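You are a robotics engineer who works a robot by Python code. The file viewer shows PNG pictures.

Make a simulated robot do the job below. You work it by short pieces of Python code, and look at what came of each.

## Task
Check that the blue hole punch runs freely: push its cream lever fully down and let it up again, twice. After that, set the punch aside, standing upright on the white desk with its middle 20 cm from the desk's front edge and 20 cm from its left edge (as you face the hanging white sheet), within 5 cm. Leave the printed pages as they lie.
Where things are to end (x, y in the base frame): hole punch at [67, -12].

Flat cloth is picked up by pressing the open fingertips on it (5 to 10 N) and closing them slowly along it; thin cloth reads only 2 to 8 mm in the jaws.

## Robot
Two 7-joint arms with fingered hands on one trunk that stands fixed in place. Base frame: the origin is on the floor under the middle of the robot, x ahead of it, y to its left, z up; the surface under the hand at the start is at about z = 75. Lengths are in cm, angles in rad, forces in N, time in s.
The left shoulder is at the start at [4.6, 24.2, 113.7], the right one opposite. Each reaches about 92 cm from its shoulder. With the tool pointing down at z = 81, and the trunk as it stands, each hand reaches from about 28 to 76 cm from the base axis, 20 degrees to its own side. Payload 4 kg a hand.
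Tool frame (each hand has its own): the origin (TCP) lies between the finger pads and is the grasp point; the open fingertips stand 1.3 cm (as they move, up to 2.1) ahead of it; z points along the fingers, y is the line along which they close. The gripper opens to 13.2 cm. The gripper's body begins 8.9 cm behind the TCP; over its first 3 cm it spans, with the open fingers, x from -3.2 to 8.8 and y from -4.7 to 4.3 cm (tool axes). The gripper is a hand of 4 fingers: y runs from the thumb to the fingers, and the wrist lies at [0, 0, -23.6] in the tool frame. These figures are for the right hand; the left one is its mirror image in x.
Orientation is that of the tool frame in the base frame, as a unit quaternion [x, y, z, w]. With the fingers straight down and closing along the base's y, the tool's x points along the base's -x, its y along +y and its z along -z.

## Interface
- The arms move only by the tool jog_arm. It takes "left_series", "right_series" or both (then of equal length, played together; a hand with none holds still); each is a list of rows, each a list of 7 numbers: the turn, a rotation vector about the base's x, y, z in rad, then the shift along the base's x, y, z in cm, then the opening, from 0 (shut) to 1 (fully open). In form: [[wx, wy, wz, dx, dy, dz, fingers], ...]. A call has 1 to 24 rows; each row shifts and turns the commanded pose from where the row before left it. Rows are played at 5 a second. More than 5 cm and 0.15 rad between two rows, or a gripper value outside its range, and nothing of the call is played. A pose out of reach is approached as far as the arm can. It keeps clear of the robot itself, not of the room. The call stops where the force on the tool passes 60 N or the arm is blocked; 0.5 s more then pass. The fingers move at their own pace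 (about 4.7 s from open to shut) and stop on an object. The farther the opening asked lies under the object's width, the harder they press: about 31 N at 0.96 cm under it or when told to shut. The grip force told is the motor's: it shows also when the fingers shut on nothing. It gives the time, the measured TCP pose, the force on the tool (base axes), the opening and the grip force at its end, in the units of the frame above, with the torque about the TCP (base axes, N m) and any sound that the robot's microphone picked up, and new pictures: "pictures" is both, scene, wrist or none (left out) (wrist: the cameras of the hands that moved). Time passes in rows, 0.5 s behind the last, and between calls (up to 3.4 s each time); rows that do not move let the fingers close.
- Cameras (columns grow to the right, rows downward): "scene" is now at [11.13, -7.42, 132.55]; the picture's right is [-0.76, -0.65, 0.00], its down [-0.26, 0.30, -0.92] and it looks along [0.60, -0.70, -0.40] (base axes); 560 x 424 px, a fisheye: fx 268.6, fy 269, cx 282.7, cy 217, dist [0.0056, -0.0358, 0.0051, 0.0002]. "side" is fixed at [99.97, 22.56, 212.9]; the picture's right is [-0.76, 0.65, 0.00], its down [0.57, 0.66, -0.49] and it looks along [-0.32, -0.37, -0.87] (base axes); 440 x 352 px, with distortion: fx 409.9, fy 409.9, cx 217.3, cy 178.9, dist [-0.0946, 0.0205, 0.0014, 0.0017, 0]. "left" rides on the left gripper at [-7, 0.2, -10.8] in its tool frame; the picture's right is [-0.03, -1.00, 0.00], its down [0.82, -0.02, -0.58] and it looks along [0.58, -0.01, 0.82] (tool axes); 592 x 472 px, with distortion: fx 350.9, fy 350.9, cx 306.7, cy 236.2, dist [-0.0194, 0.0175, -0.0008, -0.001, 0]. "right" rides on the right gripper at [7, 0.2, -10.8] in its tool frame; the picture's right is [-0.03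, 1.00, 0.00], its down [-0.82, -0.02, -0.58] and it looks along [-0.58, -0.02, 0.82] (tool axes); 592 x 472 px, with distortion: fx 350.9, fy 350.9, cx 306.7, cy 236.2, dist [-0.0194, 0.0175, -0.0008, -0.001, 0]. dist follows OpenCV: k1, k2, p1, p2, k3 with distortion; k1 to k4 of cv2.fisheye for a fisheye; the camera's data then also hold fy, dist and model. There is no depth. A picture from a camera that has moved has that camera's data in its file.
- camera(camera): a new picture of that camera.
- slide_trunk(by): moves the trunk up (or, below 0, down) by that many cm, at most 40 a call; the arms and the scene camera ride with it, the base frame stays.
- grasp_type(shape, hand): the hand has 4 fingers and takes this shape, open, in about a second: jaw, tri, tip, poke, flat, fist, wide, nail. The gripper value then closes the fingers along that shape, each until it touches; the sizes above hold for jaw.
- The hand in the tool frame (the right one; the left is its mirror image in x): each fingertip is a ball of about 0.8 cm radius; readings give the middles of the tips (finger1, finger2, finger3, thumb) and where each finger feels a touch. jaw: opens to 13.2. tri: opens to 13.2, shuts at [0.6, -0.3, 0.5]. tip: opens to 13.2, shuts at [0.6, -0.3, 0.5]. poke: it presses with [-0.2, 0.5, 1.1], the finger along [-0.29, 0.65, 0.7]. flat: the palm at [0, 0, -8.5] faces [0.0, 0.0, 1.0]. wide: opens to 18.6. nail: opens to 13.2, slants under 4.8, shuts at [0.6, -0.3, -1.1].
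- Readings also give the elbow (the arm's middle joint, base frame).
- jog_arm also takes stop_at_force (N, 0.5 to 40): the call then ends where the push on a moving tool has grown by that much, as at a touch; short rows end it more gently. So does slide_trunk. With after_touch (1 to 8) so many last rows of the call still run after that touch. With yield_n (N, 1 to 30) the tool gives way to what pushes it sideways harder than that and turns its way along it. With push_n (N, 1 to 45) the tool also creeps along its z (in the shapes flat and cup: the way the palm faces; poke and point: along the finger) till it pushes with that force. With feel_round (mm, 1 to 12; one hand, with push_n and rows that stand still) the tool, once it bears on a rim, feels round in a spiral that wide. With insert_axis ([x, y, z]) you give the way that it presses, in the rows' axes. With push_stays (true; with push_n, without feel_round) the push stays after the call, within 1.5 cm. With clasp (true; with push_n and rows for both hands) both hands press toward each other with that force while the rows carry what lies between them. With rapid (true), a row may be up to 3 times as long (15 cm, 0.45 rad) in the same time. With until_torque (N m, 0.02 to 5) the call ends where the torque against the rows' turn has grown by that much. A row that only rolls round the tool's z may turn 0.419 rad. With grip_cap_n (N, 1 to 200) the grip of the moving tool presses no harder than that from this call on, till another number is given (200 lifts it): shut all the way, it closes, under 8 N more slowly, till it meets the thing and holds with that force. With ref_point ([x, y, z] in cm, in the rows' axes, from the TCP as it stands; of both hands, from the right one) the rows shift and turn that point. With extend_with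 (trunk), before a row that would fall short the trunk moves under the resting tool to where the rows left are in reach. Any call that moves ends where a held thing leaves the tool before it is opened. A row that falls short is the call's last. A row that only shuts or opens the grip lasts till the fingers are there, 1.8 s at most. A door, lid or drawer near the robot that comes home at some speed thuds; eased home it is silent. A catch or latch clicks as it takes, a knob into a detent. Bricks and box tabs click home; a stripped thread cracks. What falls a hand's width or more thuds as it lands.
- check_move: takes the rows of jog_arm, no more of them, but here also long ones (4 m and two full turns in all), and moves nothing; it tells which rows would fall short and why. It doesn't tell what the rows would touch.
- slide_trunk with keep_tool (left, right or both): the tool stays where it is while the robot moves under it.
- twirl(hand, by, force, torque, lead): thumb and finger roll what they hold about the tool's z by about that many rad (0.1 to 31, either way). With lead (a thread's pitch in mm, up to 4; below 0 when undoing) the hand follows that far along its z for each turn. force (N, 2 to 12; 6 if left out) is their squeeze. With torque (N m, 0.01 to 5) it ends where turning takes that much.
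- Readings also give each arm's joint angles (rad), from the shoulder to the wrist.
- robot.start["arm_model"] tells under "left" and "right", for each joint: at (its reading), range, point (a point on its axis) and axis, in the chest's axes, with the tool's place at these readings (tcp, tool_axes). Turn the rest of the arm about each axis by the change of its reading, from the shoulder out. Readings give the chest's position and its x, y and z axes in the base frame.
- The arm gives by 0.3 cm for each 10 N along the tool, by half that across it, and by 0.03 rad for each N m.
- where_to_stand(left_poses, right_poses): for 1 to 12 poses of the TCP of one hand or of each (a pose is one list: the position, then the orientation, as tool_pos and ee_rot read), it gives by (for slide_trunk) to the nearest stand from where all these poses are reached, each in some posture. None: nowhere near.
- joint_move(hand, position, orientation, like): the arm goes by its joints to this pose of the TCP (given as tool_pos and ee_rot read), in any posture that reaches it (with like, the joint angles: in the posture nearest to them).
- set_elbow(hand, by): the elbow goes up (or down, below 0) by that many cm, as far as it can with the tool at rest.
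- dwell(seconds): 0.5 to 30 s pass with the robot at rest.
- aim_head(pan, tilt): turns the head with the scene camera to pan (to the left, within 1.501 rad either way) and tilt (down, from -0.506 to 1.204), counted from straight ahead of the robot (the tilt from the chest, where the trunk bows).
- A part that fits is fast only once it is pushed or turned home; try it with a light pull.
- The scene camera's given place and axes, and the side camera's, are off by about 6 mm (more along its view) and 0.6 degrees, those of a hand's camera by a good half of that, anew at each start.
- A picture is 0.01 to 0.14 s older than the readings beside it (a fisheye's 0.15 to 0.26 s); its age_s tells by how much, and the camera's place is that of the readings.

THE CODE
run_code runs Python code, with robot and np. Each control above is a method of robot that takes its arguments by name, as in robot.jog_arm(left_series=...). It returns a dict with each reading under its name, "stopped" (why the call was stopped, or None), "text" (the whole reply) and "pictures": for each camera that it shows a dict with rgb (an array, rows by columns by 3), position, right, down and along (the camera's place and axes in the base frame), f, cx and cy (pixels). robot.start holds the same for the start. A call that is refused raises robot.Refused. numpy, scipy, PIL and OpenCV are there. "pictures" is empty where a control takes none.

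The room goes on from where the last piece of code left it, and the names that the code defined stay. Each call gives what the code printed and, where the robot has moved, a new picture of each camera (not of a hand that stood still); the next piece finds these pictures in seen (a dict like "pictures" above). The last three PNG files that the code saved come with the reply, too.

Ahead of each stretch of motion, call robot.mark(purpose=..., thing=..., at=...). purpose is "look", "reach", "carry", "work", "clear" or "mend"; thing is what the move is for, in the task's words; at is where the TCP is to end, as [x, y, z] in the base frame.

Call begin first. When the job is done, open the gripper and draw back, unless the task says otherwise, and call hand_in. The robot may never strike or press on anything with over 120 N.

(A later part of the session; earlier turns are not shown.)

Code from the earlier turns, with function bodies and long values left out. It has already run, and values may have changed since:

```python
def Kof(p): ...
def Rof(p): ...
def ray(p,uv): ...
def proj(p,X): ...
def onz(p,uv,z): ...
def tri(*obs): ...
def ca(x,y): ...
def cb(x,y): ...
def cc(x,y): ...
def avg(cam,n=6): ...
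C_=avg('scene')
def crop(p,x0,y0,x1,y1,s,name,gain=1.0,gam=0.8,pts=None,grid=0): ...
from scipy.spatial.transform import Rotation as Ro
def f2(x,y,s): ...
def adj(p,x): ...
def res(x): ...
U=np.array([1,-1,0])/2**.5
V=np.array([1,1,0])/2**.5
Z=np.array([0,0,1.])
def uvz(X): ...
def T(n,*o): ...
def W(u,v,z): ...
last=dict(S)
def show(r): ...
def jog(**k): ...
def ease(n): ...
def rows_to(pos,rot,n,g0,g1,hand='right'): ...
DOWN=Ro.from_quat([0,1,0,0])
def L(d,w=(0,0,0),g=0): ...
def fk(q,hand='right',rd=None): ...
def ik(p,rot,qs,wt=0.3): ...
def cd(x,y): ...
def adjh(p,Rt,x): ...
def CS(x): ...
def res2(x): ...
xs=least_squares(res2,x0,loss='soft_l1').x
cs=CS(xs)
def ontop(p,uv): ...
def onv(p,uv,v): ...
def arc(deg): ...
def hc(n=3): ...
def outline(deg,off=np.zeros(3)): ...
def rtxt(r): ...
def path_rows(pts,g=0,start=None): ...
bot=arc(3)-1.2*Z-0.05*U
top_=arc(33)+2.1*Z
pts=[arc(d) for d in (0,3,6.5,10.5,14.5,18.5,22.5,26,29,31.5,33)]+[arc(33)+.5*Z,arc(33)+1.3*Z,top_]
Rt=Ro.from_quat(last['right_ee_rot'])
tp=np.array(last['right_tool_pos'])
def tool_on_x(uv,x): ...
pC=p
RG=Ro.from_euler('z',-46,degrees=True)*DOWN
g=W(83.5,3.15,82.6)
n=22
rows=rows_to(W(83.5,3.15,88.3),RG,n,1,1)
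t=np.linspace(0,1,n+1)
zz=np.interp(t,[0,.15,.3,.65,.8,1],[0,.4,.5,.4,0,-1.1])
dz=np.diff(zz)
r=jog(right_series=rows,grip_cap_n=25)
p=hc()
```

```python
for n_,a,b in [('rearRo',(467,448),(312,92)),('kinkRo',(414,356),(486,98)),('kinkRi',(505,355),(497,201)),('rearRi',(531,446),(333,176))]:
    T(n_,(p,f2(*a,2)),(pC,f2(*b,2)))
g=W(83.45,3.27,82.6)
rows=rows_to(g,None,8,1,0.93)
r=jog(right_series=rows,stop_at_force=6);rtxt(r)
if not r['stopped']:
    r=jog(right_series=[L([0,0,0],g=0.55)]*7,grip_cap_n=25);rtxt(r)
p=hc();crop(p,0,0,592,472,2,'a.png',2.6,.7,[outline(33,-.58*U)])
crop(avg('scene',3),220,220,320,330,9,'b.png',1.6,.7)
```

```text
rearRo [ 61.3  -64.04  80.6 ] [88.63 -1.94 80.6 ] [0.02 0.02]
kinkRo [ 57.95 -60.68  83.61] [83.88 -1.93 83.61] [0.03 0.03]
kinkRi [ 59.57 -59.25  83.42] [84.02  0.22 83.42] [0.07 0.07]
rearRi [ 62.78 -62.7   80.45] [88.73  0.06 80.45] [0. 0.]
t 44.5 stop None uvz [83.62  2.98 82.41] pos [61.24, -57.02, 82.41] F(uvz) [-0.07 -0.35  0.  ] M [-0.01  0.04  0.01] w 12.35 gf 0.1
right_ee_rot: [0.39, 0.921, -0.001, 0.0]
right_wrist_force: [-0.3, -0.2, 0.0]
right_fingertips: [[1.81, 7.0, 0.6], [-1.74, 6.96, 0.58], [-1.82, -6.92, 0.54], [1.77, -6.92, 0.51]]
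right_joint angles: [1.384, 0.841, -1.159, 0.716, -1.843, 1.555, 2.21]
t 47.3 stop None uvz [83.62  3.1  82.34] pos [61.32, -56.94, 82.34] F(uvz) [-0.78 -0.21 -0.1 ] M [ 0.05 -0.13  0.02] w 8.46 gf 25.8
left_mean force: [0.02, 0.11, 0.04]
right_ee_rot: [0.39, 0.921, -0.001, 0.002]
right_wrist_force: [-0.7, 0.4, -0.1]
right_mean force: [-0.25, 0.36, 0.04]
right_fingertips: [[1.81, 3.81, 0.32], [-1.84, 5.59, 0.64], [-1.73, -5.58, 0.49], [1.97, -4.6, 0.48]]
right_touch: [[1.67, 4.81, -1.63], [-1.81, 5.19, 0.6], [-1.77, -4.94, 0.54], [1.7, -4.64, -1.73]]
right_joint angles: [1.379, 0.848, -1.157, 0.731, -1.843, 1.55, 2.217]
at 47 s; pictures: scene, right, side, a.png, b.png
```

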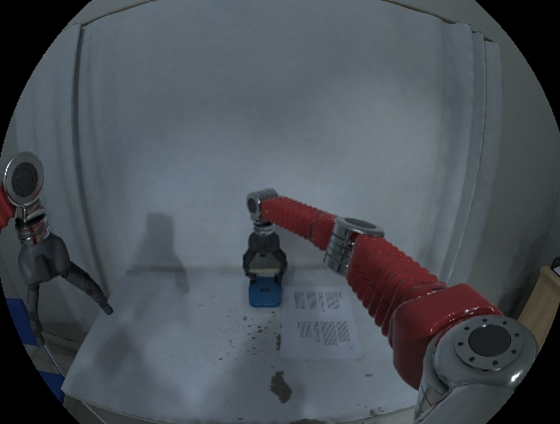

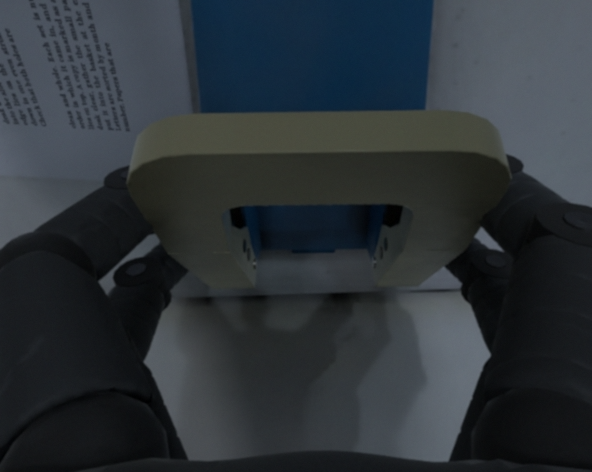

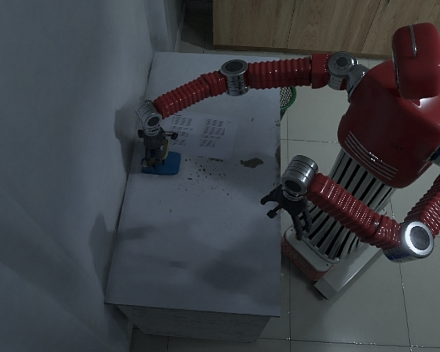

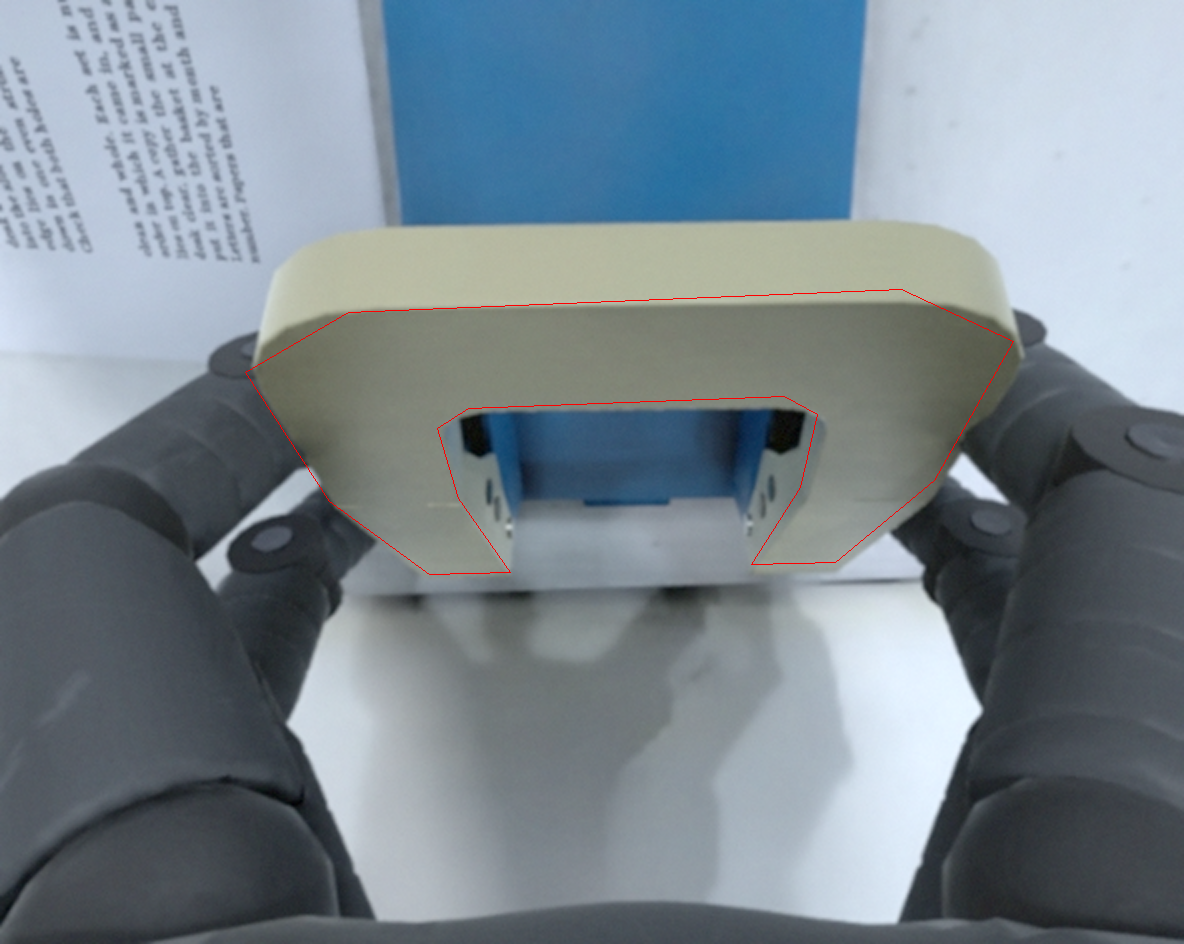

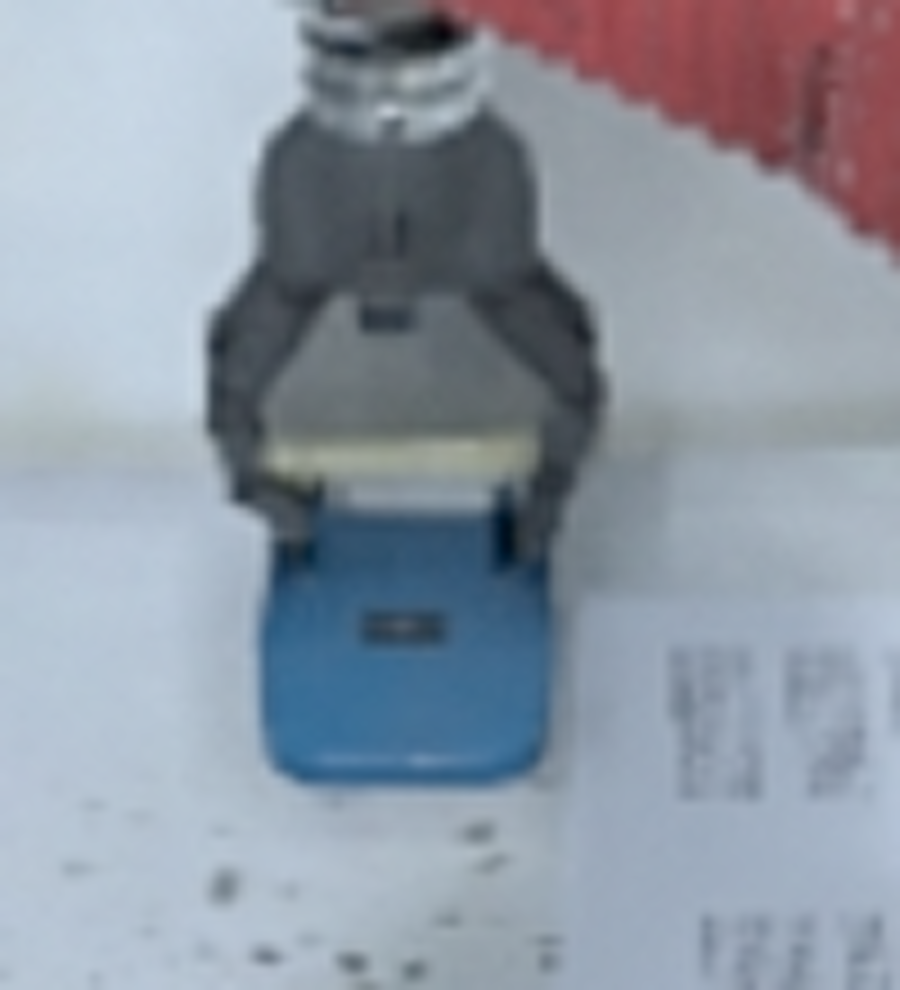

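```python
gp=np.array(last['right_tool_pos'])
ctr=W(82.45,3.25,0);print(ctr)
dyaw=Ro.from_euler('z',6,degrees=True)
goal=np.array([67.0,-11.9,0])+dyaw.apply(gp-ctr);print(goal)
robot.mark(purpose='carry',thing='blue hole punch',at=[*map(float,goal)])
G=0.55
rows=[L(d,g=G) for d in (.2*Z,.5*Z,.8*Z,.9*Z+.2*V-.1*U,.9*Z+.4*V-.3*U,.7*Z+.5*V-.4*U)]
r=jog(right_series=rows);rtxt(r)
p=hc();crop(p,0,0,592,472,2,'a.png',2.6,.7,[outline(33,-.58*U+np.array(last['right_tool_pos'])-gp)])
RE=dyaw*RG
rows=rows_to(goal+3.5*Z,RE,22,G,G)
print(robot.check_move(right_series=rows+[L(-4*Z,g=G),L(10*Z,g=1)])['text'])
```

```text
[ 60.6 -56.    0. ]
[ 67.81 -12.76  82.34]
t 49.0 stop None uvz [82.79  4.14 86.28] pos [61.47, -55.61, 86.28] F(uvz) [ 0.64  0.35 -3.5 ] M [-0.01 -0.03 -0.02] w 8.43 gf 24.7
right_ee_rot: [0.39, 0.921, -0.002, -0.001]
right_wrist_force: [0.7, -0.2, -3.5]
right_fingertips: [[1.81, 3.81, 0.32], [-1.84, 5.59, 0.64], [-1.73, -5.58, 0.49], [1.97, -4.6, 0.48]]
right_touch: [[1.73, 4.82, -1.84], [-1.83, 5.18, 0.54], [-1.86, -4.98, 0.53], [1.68, -4.64, -1.65]]
right_joint angles: [1.433, 0.867, -1.154, 0.812, -1.847, 1.634, 2.276]
every row is in reach
right fingertips at the last pose, as now bent (base frame): [[69.0, -8.6, 91.7], [72.9, -9.5, 91.4], [65.7, -18.0, 91.5], [63.5, -15.0, 91.5]]
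at 49 s; pictures: scene, right, side, a.png
```

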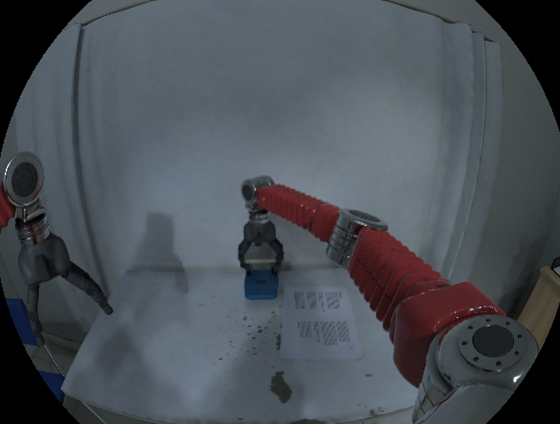

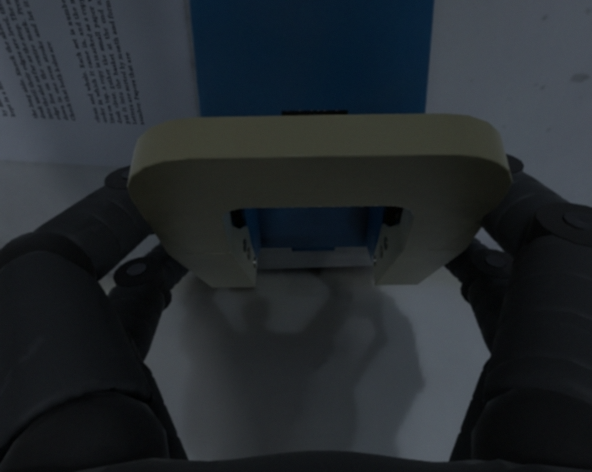

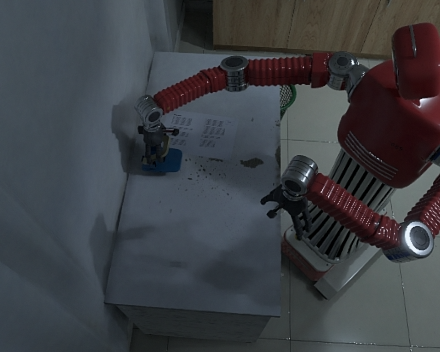

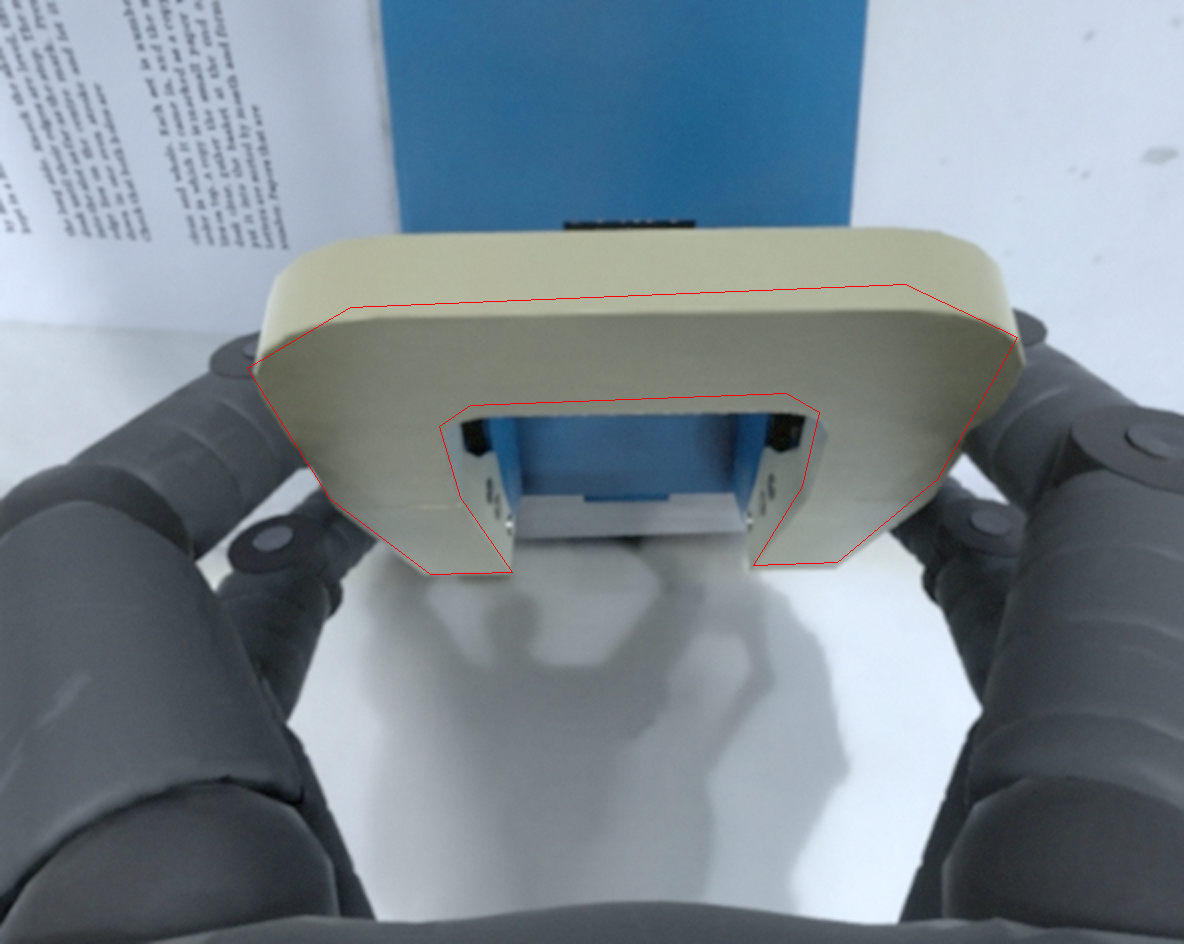

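```python
n=22
rows=rows_to(goal+1.8*Z,RE,n,G,G)
t=np.linspace(0,1,n+1);z0=last['right_tool_pos'][2]
zz=z0+(goal[2]+1.8-z0)*t**3+1.2*np.sin(np.pi*t)
for i in range(n): rows[i][5]=float(zz[i+1]-zz[i])
r=jog(right_series=rows);rtxt(r);print(r['left_tool_pos'],r['left_wrist_force'])
```

```text
t 53.7 stop None uvz [56.88 38.96 84.29] pos [67.77, -12.67, 84.29] F(uvz) [ 0.14  0.42 -3.2 ] M [ 0.   -0.01  0.  ] w 8.42 gf 24.8
right_ee_rot: [0.344, 0.939, 0.003, 0.003]
right_wrist_force: [0.4, 0.2, -3.2]
right_fingertips: [[1.74, 3.89, 0.42], [-1.84, 5.59, 0.64], [-1.7, -5.44, 0.5], [1.78, -4.59, 0.58]]
right_touch: [[1.75, 4.75, -1.79], [-1.85, 5.15, 0.58], [-1.74, -4.99, 0.46], [1.75, -4.49, -1.69]]
right_joint angles: [1.452, 0.218, -1.253, 0.873, -1.906, 1.625, 2.882]
[52.29, -1.92, 104.04] [0.3, -0.5, 0.4]
at 54 s; pictures: scene, right, side
```

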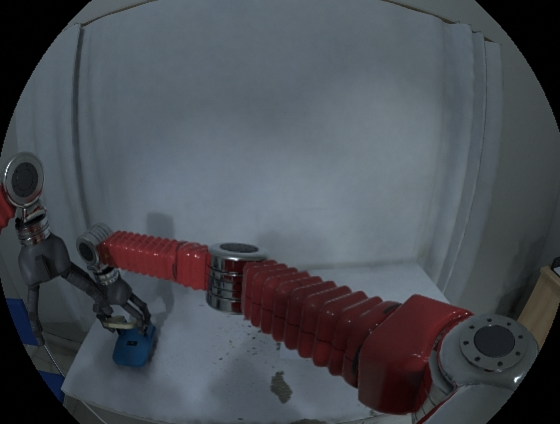

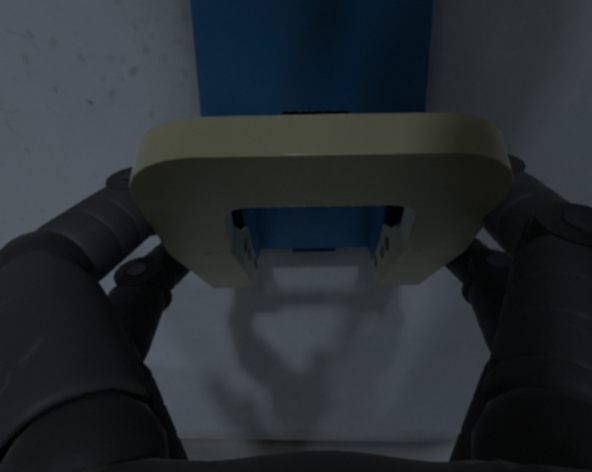

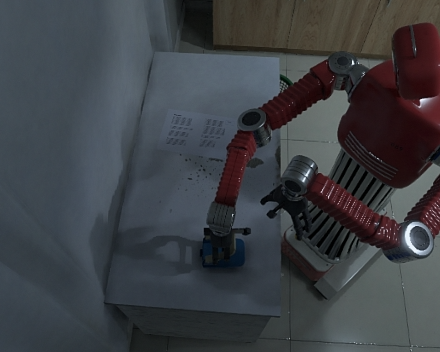

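```python
rows=[L(-d*Z,g=G) for d in (.3,.4,.4,.3,.25,.2,.15,.1)]+[L([0,0,0],g=G)]*2
r=jog(right_series=rows,stop_at_force=7);rtxt(r)
```

```text
t 55.9 stop None uvz [57.05 38.95 82.3 ] pos [67.88, -12.8, 82.3] F(uvz) [1.2  0.64 1.  ] M [-0.04 -0.18  0.01] w 8.44 gf 24.8
left_mean force: [0.13, 0.24, -0.38]
right_ee_rot: [0.343, 0.939, 0.002, 0.003]
right_wrist_force: [1.3, -0.4, 1.0]
right_mean force: [0.78, -0.16, 0.47]
right_fingertips: [[1.74, 3.89, 0.42], [-1.84, 5.59, 0.64], [-1.7, -5.44, 0.5], [1.82, -4.52, 0.41]]
right_touch: [[1.69, 4.81, -1.7], [-1.84, 5.13, 0.56], [-1.8, -4.94, 0.53], [1.69, -4.53, -1.77]]
right_joint angles: [1.428, 0.213, -1.265, 0.857, -1.92, 1.593, 2.875]
at 56 s; pictures: scene, right, side
```

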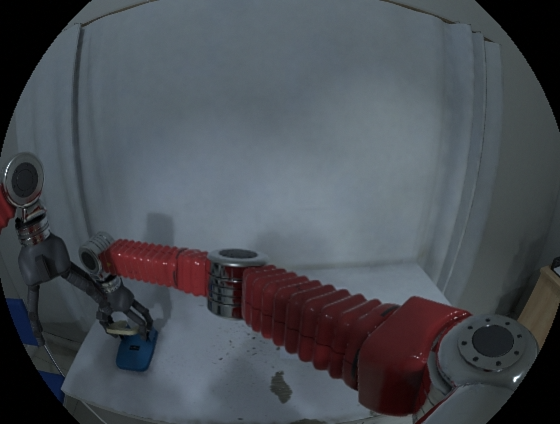

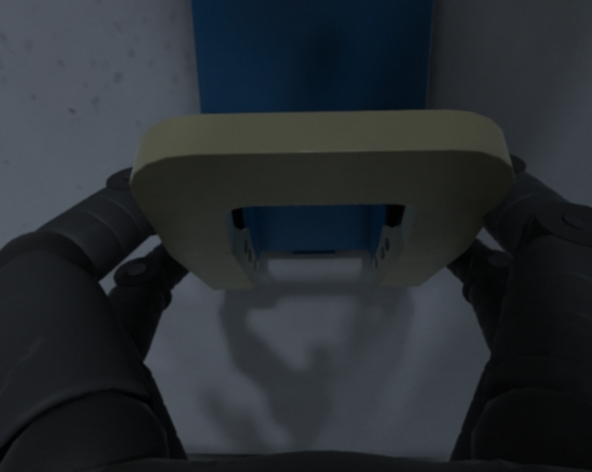

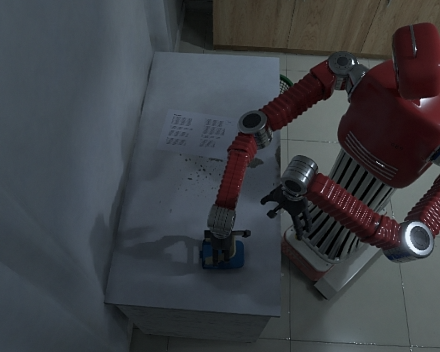

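```python
end=np.array([58.,-28,98])
robot.mark(purpose='clear',thing='blue hole punch',at=[*map(float,end)])
r=jog(right_series=[L([0,0,0],g=1)]*2);rtxt(r)
if min(abs(f[1]) for f in r['right_fingertips'])>6.6:
    a=np.array(last['right_tool_pos']);b=a+12*Z;c=a+15*Z
    s=ease(16)[1:,None]
    pts=(1-s)**3*a+3*s*(1-s)**2*b+3*s*s*(1-s)*c+s**3*end
    rows=path_rows(pts,g=1)
    ck=robot.check_move(right_series=rows)['text'];print(ck)
    if ck.startswith('every row'):
        r=jog(right_series=rows);rtxt(r)
```

```text
t 58.3 stop None uvz [57.06 38.97 82.33] pos [67.9, -12.79, 82.33] F(uvz) [ 0.14 -0.28 -0.5 ] M [ 0.01 -0.01  0.  ] w 13.18 gf 0.1
left_mean force: [0.08, 0.15, 0.2]
right_ee_rot: [0.343, 0.939, 0.002, 0.004]
right_wrist_force: [-0.1, -0.3, -0.5]
right_mean force: [-0.36, 0.07, -0.6]
right_fingertips: [[1.82, 7.38, 0.58], [-1.81, 7.37, 0.58], [-1.82, -7.41, 0.64], [1.77, -7.39, 0.46]]
right_joint angles: [1.429, 0.211, -1.265, 0.852, -1.918, 1.595, 2.873]
every row is in reach
right fingertips at the last pose, as now bent (base frame): [[61.4, -21.0, 97.4], [64.1, -23.4, 97.3], [54.6, -34.7, 97.3], [51.8, -32.4, 97.4]]
t 62.0 stop None uvz [60.71 21.4  97.8 ] pos [58.06, -27.8, 97.8] F(uvz) [-0.   -0.28 -0.5 ] M [ 0.04 -0.02 -0.01] w 13.18 gf 0.0
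right_ee_rot: [0.343, 0.939, 0.002, 0.004]
right_wrist_force: [-0.2, -0.2, -0.5]
right_fingertips: [[1.82, 7.38, 0.58], [-1.81, 7.37, 0.58], [-1.82, -7.41, 0.64], [1.77, -7.39, 0.46]]
right_joint angles: [1.609, 0.763, -1.251, 1.508, -1.641, 1.838, 3.0]
at 62 s; pictures: scene, right, side
```

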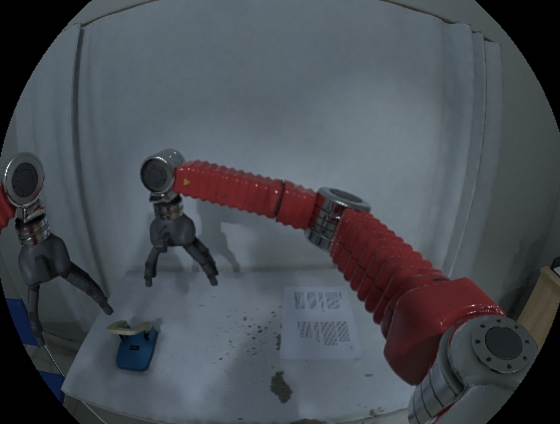

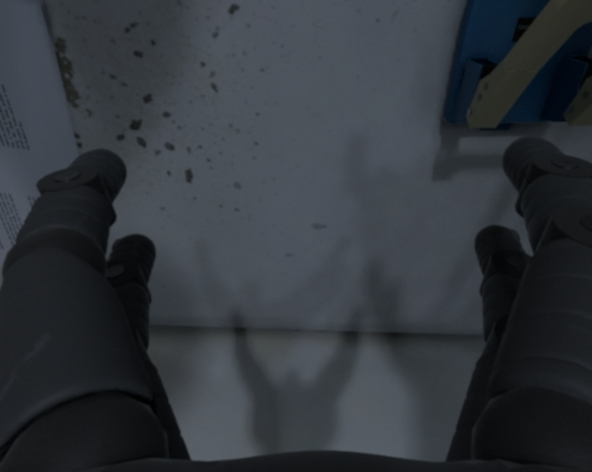

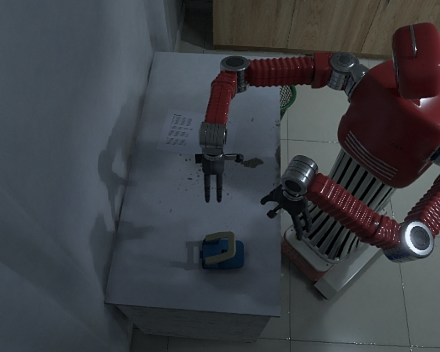

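```python
SE=adj(avg('side',4),xs[6:12]);CE=adj(avg('scene',4),xs[12:18])
corner=np.r_[xs[19+18:19+20],0];print('corner',corner)
for nm,pp,box in (('side',SE,(190,222,255,280)),('scene',CE,(100,315,170,380))):
    im=pp['rgb'][box[1]:box[3],box[0]:box[2]];m=(im[...,2]>1.9*im[...,0]+4)
    yy,xx=np.nonzero(m);Q=np.array([uvz(onz(pp,(a+box[0],b+box[1]),75.6)) for a,b in zip(xx,yy)])
    lo,hi=np.percentile(Q,1,0),np.percentile(Q,99,0);c=W(*(lo+hi)/2);print(nm,lo,hi,c,'from front',(c-corner)@U,'from left',-(c-corner)@V)
crop(SE,150,200,300,330,7,'a.png',1.8,.7,[[[67,-12,76]]])
a=np.hstack([C_['rgb'][275:370,270:370],CE['rgb'][275:370,270:370]])
crop({'rgb':a},0,0,200,95,6,'b.png',1.6,.9)
```

```text
corner [67.28 16.27  0.  ]
side [49.13 34.22 75.6 ] [63.87 44.82 75.6 ] [ 67.9  -12.01  75.6 ] from front 20.432055791026407 from left 19.556494445083644
scene [48.71 33.95 75.6 ] [63.19 44.88 75.6 ] [ 67.43 -11.69  75.6 ] from front 19.882483336923972 from left 19.663586273521666
at 62 s; pictures: a.png, b.png
```

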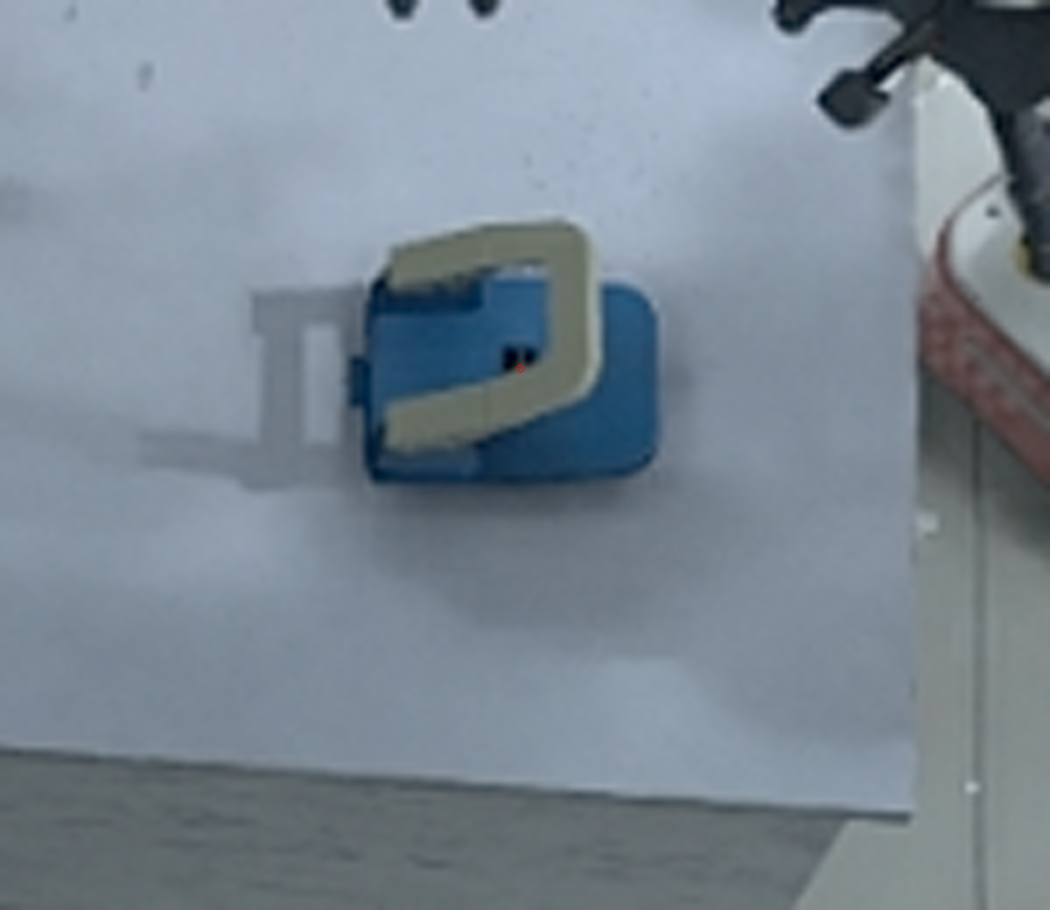

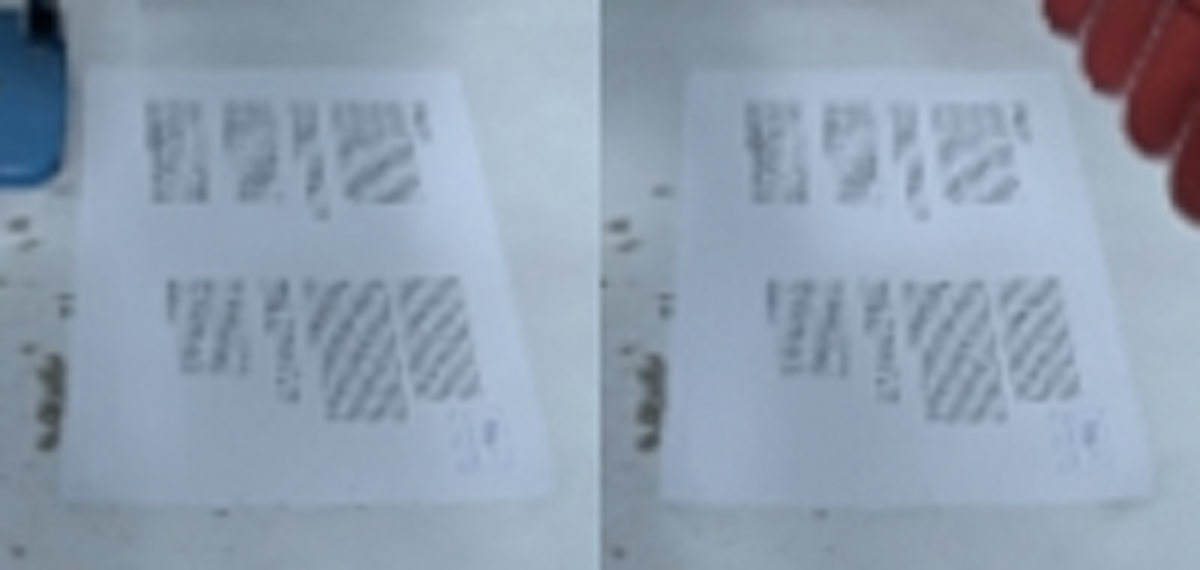

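Request:
hand_in()

```text
Handed in.
```

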